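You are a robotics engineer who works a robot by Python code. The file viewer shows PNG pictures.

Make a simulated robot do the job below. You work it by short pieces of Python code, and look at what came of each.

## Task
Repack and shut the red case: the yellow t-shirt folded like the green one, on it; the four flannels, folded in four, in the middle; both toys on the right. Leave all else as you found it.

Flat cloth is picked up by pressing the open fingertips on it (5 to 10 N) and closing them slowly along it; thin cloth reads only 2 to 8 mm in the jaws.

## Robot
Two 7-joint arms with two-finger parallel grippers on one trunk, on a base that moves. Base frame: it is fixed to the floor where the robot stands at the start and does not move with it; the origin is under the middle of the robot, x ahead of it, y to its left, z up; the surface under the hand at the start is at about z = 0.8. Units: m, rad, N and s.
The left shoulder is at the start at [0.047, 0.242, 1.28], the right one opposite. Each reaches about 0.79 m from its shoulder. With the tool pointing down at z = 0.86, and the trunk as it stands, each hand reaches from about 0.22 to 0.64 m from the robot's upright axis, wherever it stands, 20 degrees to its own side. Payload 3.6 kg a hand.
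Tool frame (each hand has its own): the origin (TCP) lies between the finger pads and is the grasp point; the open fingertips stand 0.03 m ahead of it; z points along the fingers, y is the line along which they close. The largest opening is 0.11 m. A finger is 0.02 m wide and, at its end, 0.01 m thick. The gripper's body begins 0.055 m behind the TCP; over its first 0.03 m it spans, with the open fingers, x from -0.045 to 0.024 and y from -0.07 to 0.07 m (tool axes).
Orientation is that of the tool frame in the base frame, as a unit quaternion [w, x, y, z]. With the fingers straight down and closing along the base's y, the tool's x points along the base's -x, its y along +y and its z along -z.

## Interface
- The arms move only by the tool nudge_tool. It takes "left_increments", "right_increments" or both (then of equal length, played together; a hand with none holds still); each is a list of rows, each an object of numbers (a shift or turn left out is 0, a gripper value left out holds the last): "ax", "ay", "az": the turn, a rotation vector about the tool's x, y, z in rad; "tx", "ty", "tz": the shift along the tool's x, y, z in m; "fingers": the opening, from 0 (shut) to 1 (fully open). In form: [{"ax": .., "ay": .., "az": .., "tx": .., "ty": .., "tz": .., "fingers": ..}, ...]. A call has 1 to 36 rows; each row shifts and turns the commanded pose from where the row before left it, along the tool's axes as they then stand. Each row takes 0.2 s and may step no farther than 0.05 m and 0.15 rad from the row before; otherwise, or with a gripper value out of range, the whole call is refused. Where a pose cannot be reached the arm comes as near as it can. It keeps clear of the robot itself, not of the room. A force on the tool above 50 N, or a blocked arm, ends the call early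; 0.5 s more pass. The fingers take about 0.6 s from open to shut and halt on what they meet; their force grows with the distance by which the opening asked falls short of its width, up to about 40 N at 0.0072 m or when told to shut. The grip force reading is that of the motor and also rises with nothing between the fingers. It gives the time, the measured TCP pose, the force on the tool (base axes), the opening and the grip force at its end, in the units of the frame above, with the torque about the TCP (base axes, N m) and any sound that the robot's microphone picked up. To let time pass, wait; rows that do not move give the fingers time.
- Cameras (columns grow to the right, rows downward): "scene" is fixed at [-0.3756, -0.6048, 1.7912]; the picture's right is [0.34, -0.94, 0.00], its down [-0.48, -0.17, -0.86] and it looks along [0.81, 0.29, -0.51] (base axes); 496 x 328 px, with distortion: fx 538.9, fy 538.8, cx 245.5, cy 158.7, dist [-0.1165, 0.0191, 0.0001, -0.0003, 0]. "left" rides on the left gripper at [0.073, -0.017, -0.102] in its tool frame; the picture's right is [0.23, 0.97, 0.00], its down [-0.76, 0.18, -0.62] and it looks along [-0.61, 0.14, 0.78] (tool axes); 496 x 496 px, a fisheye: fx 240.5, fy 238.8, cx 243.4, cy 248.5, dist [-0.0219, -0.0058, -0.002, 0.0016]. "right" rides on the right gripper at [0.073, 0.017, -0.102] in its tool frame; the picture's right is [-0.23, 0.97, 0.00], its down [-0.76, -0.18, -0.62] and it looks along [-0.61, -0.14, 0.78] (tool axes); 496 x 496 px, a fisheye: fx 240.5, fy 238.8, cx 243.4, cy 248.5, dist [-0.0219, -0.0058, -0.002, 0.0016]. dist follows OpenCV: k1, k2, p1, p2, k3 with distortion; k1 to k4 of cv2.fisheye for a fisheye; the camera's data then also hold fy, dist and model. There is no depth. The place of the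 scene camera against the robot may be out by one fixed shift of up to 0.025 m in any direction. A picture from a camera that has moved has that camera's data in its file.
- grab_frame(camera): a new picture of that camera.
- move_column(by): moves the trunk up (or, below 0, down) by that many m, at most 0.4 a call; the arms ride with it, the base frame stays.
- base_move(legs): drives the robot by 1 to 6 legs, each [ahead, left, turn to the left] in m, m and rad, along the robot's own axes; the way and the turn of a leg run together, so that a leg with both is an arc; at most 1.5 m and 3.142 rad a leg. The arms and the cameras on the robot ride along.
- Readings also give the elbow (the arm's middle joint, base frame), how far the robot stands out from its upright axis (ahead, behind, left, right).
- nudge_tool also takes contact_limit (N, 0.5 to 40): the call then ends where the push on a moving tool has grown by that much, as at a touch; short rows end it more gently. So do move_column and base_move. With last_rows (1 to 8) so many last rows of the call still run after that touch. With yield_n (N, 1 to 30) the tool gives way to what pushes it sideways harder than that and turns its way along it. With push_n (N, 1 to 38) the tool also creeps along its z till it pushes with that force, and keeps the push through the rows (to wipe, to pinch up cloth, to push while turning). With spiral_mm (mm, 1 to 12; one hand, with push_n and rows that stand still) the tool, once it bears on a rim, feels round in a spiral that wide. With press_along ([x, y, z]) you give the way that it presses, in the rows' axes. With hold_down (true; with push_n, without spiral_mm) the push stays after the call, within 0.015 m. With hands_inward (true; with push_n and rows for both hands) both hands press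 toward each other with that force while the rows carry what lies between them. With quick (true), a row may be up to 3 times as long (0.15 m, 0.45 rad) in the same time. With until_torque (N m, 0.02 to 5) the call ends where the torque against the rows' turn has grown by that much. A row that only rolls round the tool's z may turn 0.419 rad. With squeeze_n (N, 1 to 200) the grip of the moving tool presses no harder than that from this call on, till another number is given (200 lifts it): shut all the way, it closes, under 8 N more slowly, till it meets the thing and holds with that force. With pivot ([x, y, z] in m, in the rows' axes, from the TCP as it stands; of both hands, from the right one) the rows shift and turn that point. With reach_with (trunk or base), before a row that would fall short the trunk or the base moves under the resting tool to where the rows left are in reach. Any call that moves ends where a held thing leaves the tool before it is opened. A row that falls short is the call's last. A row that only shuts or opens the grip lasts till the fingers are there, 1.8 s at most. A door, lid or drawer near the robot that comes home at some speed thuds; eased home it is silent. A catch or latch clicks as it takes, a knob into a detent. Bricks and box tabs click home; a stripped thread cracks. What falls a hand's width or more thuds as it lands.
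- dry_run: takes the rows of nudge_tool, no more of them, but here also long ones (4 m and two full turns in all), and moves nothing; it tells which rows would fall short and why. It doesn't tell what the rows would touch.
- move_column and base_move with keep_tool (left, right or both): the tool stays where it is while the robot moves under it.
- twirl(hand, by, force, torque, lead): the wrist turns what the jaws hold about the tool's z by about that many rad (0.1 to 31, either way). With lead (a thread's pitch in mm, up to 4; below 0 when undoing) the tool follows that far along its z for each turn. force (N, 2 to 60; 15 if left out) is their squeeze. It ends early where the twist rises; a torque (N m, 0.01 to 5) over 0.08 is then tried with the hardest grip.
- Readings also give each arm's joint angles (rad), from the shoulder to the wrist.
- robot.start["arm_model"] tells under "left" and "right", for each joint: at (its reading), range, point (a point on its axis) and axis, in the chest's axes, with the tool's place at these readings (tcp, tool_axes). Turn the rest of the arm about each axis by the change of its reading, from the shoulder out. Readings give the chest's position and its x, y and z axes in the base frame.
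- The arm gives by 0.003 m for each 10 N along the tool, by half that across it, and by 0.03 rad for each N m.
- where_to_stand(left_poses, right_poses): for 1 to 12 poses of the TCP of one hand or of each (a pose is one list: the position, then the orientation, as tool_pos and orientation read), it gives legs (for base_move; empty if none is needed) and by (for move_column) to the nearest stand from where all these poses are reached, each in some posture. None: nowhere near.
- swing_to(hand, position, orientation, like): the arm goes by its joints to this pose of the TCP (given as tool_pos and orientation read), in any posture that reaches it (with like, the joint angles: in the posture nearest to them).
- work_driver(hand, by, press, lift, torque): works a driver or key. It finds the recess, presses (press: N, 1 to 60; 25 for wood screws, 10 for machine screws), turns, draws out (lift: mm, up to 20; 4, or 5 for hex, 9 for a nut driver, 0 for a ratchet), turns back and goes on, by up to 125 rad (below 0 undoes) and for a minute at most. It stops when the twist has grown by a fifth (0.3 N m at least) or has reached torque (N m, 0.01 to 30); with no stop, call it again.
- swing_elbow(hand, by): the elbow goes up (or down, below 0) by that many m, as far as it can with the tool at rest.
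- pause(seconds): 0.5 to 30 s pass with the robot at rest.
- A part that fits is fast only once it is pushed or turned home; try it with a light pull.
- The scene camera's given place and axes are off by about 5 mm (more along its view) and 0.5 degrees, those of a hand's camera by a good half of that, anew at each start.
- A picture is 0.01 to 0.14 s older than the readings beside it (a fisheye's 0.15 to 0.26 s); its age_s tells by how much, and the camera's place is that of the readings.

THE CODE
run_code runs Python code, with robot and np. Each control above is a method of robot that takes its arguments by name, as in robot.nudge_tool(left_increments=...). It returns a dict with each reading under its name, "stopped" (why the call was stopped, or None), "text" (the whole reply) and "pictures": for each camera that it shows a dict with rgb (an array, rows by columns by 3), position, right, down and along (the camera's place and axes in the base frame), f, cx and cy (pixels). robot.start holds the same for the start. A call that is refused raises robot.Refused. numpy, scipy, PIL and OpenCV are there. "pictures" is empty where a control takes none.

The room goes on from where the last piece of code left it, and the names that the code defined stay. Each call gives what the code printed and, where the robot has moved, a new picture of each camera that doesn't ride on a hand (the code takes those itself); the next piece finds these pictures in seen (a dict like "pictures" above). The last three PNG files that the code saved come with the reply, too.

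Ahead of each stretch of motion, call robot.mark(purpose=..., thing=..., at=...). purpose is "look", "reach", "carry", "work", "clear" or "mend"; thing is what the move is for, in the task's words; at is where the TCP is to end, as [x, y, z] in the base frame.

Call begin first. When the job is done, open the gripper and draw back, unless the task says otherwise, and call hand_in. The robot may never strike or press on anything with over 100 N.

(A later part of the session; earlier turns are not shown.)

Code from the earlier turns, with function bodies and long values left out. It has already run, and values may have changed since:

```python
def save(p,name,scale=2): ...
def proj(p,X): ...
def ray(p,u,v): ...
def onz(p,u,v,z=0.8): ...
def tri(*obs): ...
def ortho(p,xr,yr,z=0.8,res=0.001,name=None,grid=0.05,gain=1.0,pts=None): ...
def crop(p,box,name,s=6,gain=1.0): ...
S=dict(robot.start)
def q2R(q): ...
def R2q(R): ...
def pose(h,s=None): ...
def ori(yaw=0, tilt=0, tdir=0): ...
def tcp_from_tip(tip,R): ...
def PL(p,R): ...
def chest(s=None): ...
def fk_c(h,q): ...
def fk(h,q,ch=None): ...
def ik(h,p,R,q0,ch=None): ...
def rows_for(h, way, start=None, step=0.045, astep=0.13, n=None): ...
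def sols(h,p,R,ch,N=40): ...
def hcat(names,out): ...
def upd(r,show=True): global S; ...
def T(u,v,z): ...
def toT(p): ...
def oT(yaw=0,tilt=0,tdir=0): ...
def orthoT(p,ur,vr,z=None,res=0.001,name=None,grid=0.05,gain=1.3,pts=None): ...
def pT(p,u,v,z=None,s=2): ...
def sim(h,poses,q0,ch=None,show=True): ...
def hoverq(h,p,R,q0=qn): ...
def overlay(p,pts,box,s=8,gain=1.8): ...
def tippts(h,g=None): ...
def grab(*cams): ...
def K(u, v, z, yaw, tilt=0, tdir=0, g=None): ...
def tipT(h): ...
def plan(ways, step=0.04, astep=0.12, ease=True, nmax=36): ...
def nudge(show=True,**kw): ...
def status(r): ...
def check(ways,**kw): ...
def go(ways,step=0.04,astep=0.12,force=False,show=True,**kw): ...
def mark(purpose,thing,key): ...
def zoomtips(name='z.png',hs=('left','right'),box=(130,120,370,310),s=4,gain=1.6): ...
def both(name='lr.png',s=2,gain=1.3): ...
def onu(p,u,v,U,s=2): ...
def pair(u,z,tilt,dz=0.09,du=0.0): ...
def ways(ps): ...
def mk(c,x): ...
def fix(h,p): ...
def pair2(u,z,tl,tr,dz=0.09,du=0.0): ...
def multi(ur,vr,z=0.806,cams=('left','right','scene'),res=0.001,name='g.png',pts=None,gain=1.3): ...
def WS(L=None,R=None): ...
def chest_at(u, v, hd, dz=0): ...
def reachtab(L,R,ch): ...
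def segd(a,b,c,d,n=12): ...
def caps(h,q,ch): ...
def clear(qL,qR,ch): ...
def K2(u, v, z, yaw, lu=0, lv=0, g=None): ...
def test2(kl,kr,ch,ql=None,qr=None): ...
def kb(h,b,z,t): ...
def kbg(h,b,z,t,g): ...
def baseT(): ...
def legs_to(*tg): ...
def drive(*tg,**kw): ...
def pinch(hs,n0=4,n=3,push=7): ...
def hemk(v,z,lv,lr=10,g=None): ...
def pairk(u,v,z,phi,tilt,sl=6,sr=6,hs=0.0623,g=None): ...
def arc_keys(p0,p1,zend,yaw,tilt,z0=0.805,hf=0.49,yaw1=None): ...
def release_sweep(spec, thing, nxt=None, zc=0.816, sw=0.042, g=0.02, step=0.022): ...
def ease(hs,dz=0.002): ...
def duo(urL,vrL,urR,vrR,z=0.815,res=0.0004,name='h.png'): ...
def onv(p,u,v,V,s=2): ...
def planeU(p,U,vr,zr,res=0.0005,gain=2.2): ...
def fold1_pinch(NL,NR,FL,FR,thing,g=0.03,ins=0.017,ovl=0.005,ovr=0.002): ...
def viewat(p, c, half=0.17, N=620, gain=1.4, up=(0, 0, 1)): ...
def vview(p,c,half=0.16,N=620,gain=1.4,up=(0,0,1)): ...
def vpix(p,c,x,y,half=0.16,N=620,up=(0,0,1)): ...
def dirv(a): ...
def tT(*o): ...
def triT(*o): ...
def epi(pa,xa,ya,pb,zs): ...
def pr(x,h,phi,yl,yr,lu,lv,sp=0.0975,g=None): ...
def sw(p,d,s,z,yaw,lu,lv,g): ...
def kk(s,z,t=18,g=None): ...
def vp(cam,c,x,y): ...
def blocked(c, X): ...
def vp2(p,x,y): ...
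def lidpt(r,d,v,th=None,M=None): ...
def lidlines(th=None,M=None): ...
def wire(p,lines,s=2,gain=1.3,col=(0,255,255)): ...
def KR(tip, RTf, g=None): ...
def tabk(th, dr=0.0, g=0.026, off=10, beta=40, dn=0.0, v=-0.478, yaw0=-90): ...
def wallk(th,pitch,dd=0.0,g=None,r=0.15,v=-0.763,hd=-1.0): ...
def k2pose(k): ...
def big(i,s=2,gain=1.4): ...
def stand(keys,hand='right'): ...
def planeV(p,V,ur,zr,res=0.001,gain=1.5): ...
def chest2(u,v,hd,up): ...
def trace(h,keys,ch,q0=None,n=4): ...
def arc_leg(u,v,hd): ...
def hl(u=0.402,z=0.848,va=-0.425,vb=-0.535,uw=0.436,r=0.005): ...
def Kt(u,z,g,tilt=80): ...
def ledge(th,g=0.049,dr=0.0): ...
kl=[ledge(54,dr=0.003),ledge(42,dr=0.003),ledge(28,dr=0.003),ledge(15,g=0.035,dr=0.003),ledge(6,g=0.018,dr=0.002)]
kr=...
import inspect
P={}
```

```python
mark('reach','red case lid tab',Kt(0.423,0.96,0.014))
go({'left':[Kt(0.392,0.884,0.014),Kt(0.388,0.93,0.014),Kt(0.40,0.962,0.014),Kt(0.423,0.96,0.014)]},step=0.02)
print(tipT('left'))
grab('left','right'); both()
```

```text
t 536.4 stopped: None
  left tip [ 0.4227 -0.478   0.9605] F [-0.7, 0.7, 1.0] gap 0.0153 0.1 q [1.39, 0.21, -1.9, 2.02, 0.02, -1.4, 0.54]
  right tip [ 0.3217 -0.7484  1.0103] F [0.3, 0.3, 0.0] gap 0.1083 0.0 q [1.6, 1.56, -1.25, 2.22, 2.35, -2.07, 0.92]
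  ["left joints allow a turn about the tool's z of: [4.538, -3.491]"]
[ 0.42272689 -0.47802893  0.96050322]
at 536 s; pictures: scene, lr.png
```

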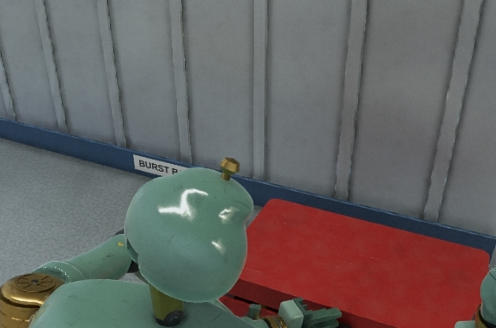

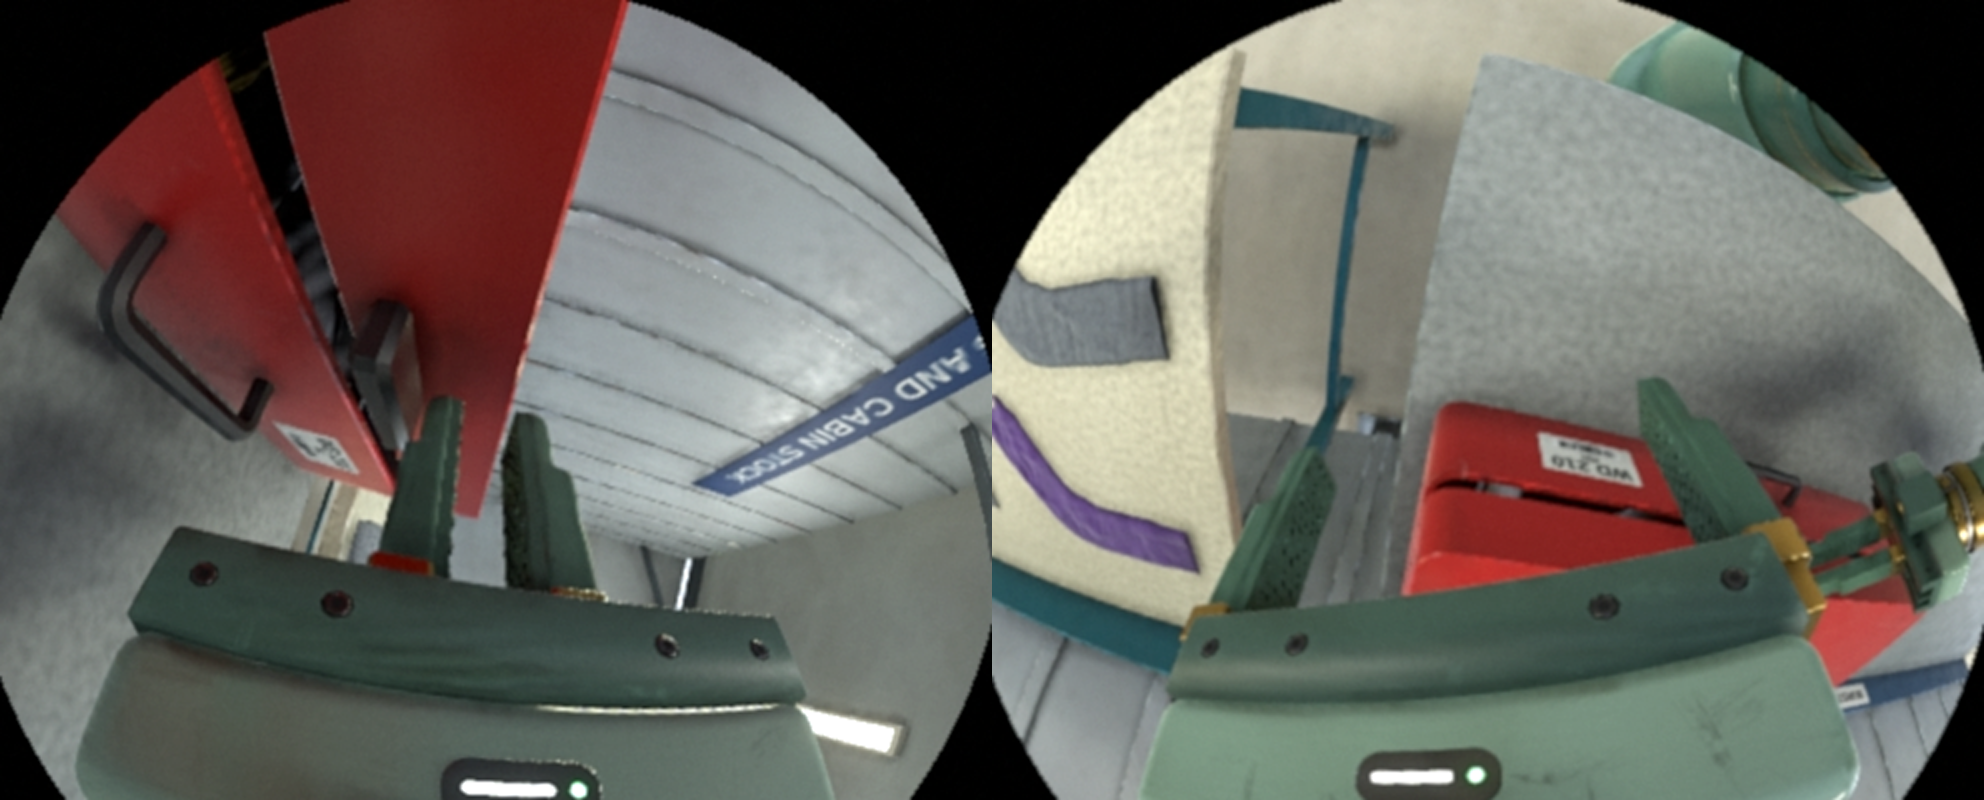

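```python
mark('work','red case lid',Kt(0.423,0.929,0.014))
go({'left':[Kt(0.423,0.929,0.014)]},step=0.004,contact_limit=30)
print(S['text'][-900:])
print(tipT('left'))
grab('left','right'); both()
```

```text
t 538.5 stopped: None
  left tip [ 0.4217 -0.4784  0.9356] F [-4.0, 1.7, 15.8] gap 0.0135 0.0 q [1.34, 0.2, -1.94, 1.96, -0.07, -1.38, 0.59]
  right tip [ 0.3202 -0.748   1.0112] F [0.2, 0.2, 0.0] gap 0.1083 0.1 q [1.6, 1.56, -1.25, 2.21, 2.35, -2.07, 0.92]
  ["left joints allow a turn about the tool's z of: [4.538, -3.84]", 'heard: click']
t_contact_force: [-4.0, 1.7, 15.8]
left_wrist_torque: [-0.22, -0.12, 0.08]
left_finger_gap: 0.0135
left_gripper_force: 0.0
left_joint angles: [1.344, 0.201, -1.944, 1.957, -0.068, -1.379, 0.588]
left_elbow: [0.3118, -0.0929, 1.054]
right_tool_pos: [0.2595, -0.7706, 1.0412]
right_orientation: [0.024, -0.18, 0.983, -0.006]
right_contact_force: [0.2, 0.2, 0.0]
right_wrist_torque: [-0.03, 0.04, 0.0]
right_finger_gap: 0.1083
right_gripper_force: 0.1
right_joint angles: [1.595, 1.562, -1.255, 2.213, 2.354, -2.072, 0.922]
right_elbow: [-0.002, -0.904, 1.184]
left joints allow a turn about the tool's z of: [4.538, -3.84]
trunk travel left (down, up): [-0.295, 0.469]
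robot x, y, heading: [-0.0653, -0.3442, -0.075]
stands out: [0.46, 0.3, 0.34, 0.62]
chest position: [-0.0133, -0.3476, 1.182]
chest axes: [[0.9859, -0.0728, -0.1508], [0.0736, 0.9973, -0.0002], [0.1504, -0.0109, 0.9886]]
heard: click
[ 0.42168207 -0.47837644  0.93561405]
at 538 s; pictures: scene, lr.png
```

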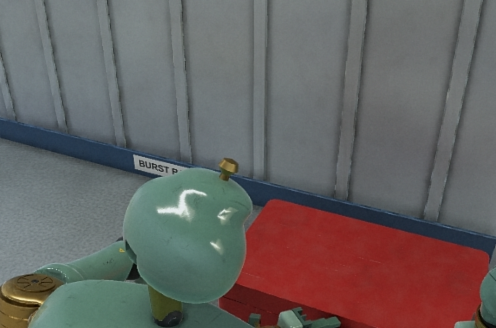

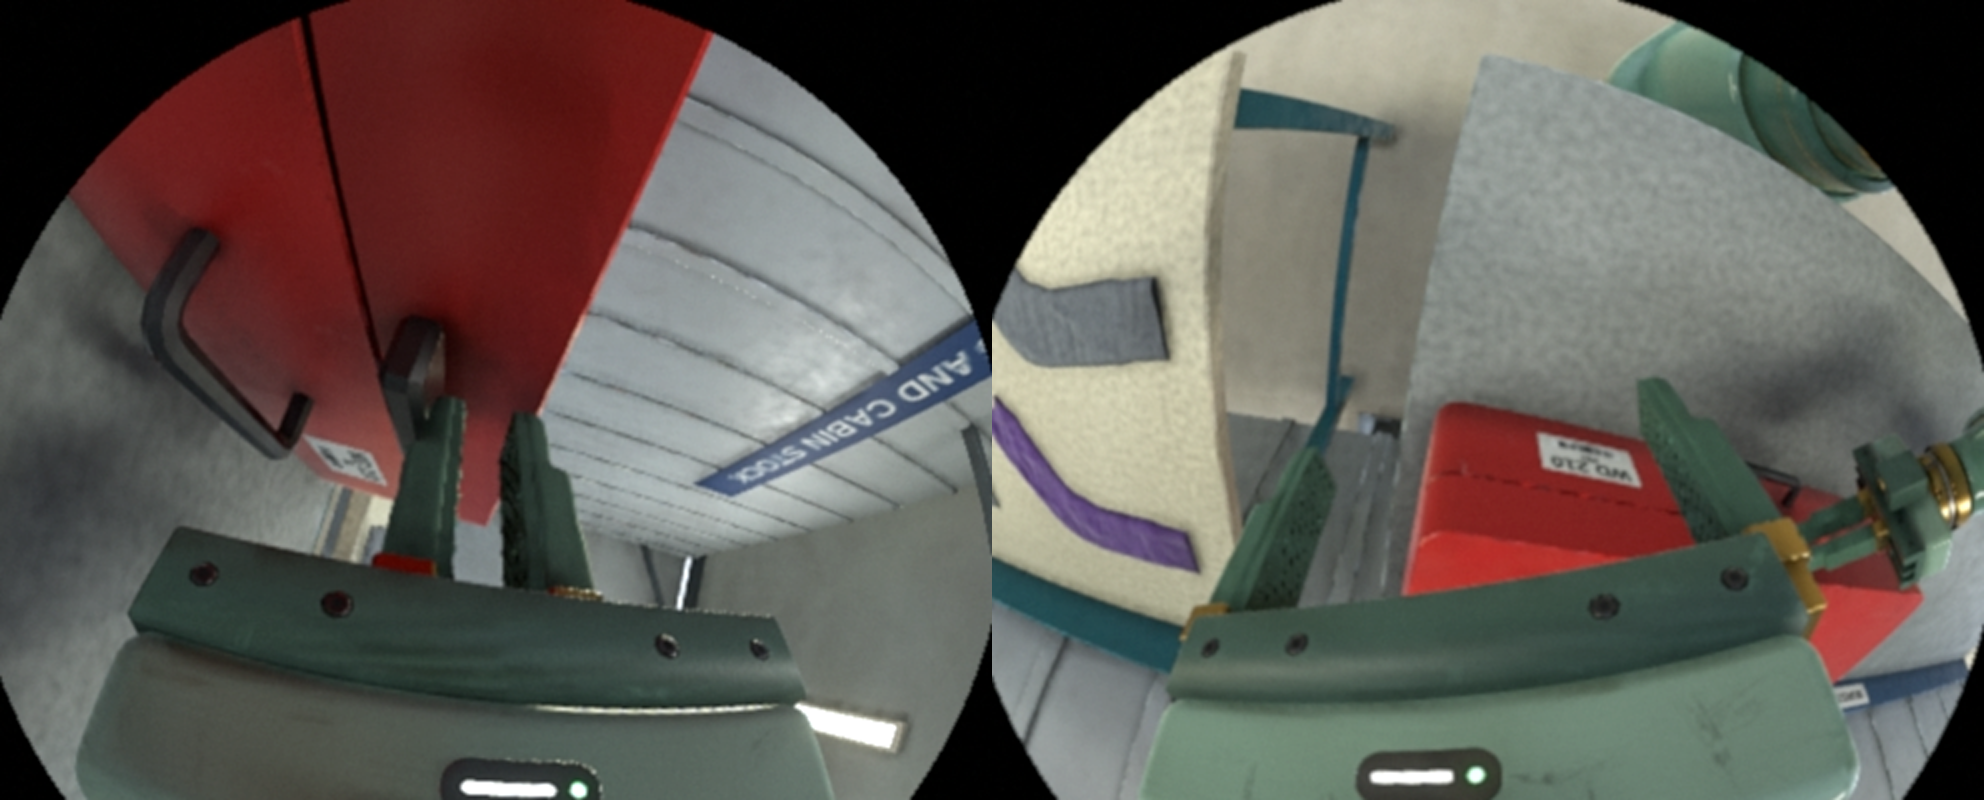

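```python
keys=[Kt(0.415,0.95,0.014),K(0.385,-0.44,0.985,-130,58,-40,g=0.03),K(0.37,-0.30,1.03,-125,32,-35,g=0.11)]
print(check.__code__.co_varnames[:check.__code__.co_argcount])
mark('clear','red case lid',keys[-1])
go({'left':keys},step=0.03)
print(tipT('left'))
grab('left','right'); both()
```

```text
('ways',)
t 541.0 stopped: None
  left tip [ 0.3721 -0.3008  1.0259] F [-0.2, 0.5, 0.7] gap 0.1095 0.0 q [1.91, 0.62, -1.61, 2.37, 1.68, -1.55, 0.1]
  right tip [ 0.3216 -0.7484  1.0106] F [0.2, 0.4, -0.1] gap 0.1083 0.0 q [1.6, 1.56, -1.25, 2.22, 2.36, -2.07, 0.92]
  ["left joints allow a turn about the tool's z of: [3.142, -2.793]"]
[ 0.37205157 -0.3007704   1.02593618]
at 541 s; pictures: scene, lr.png
```

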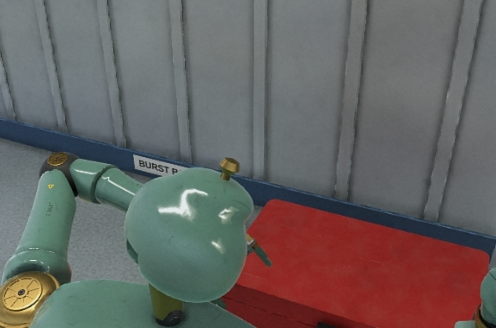

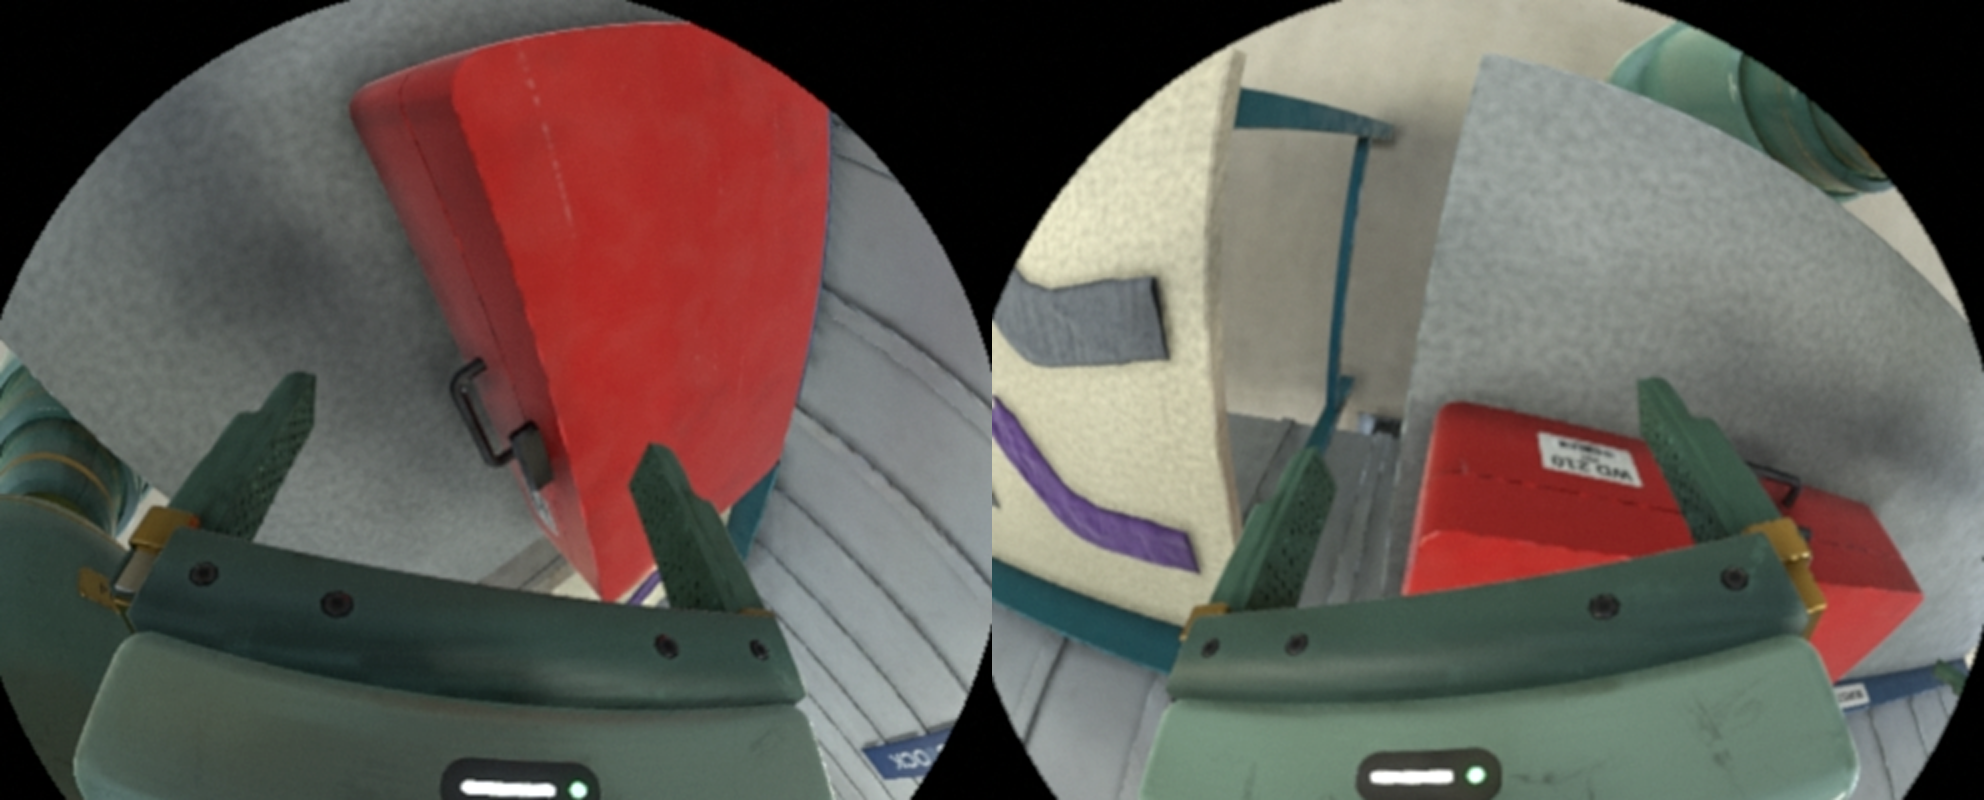

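Request:
hand_in()

```text
Handed in.
```

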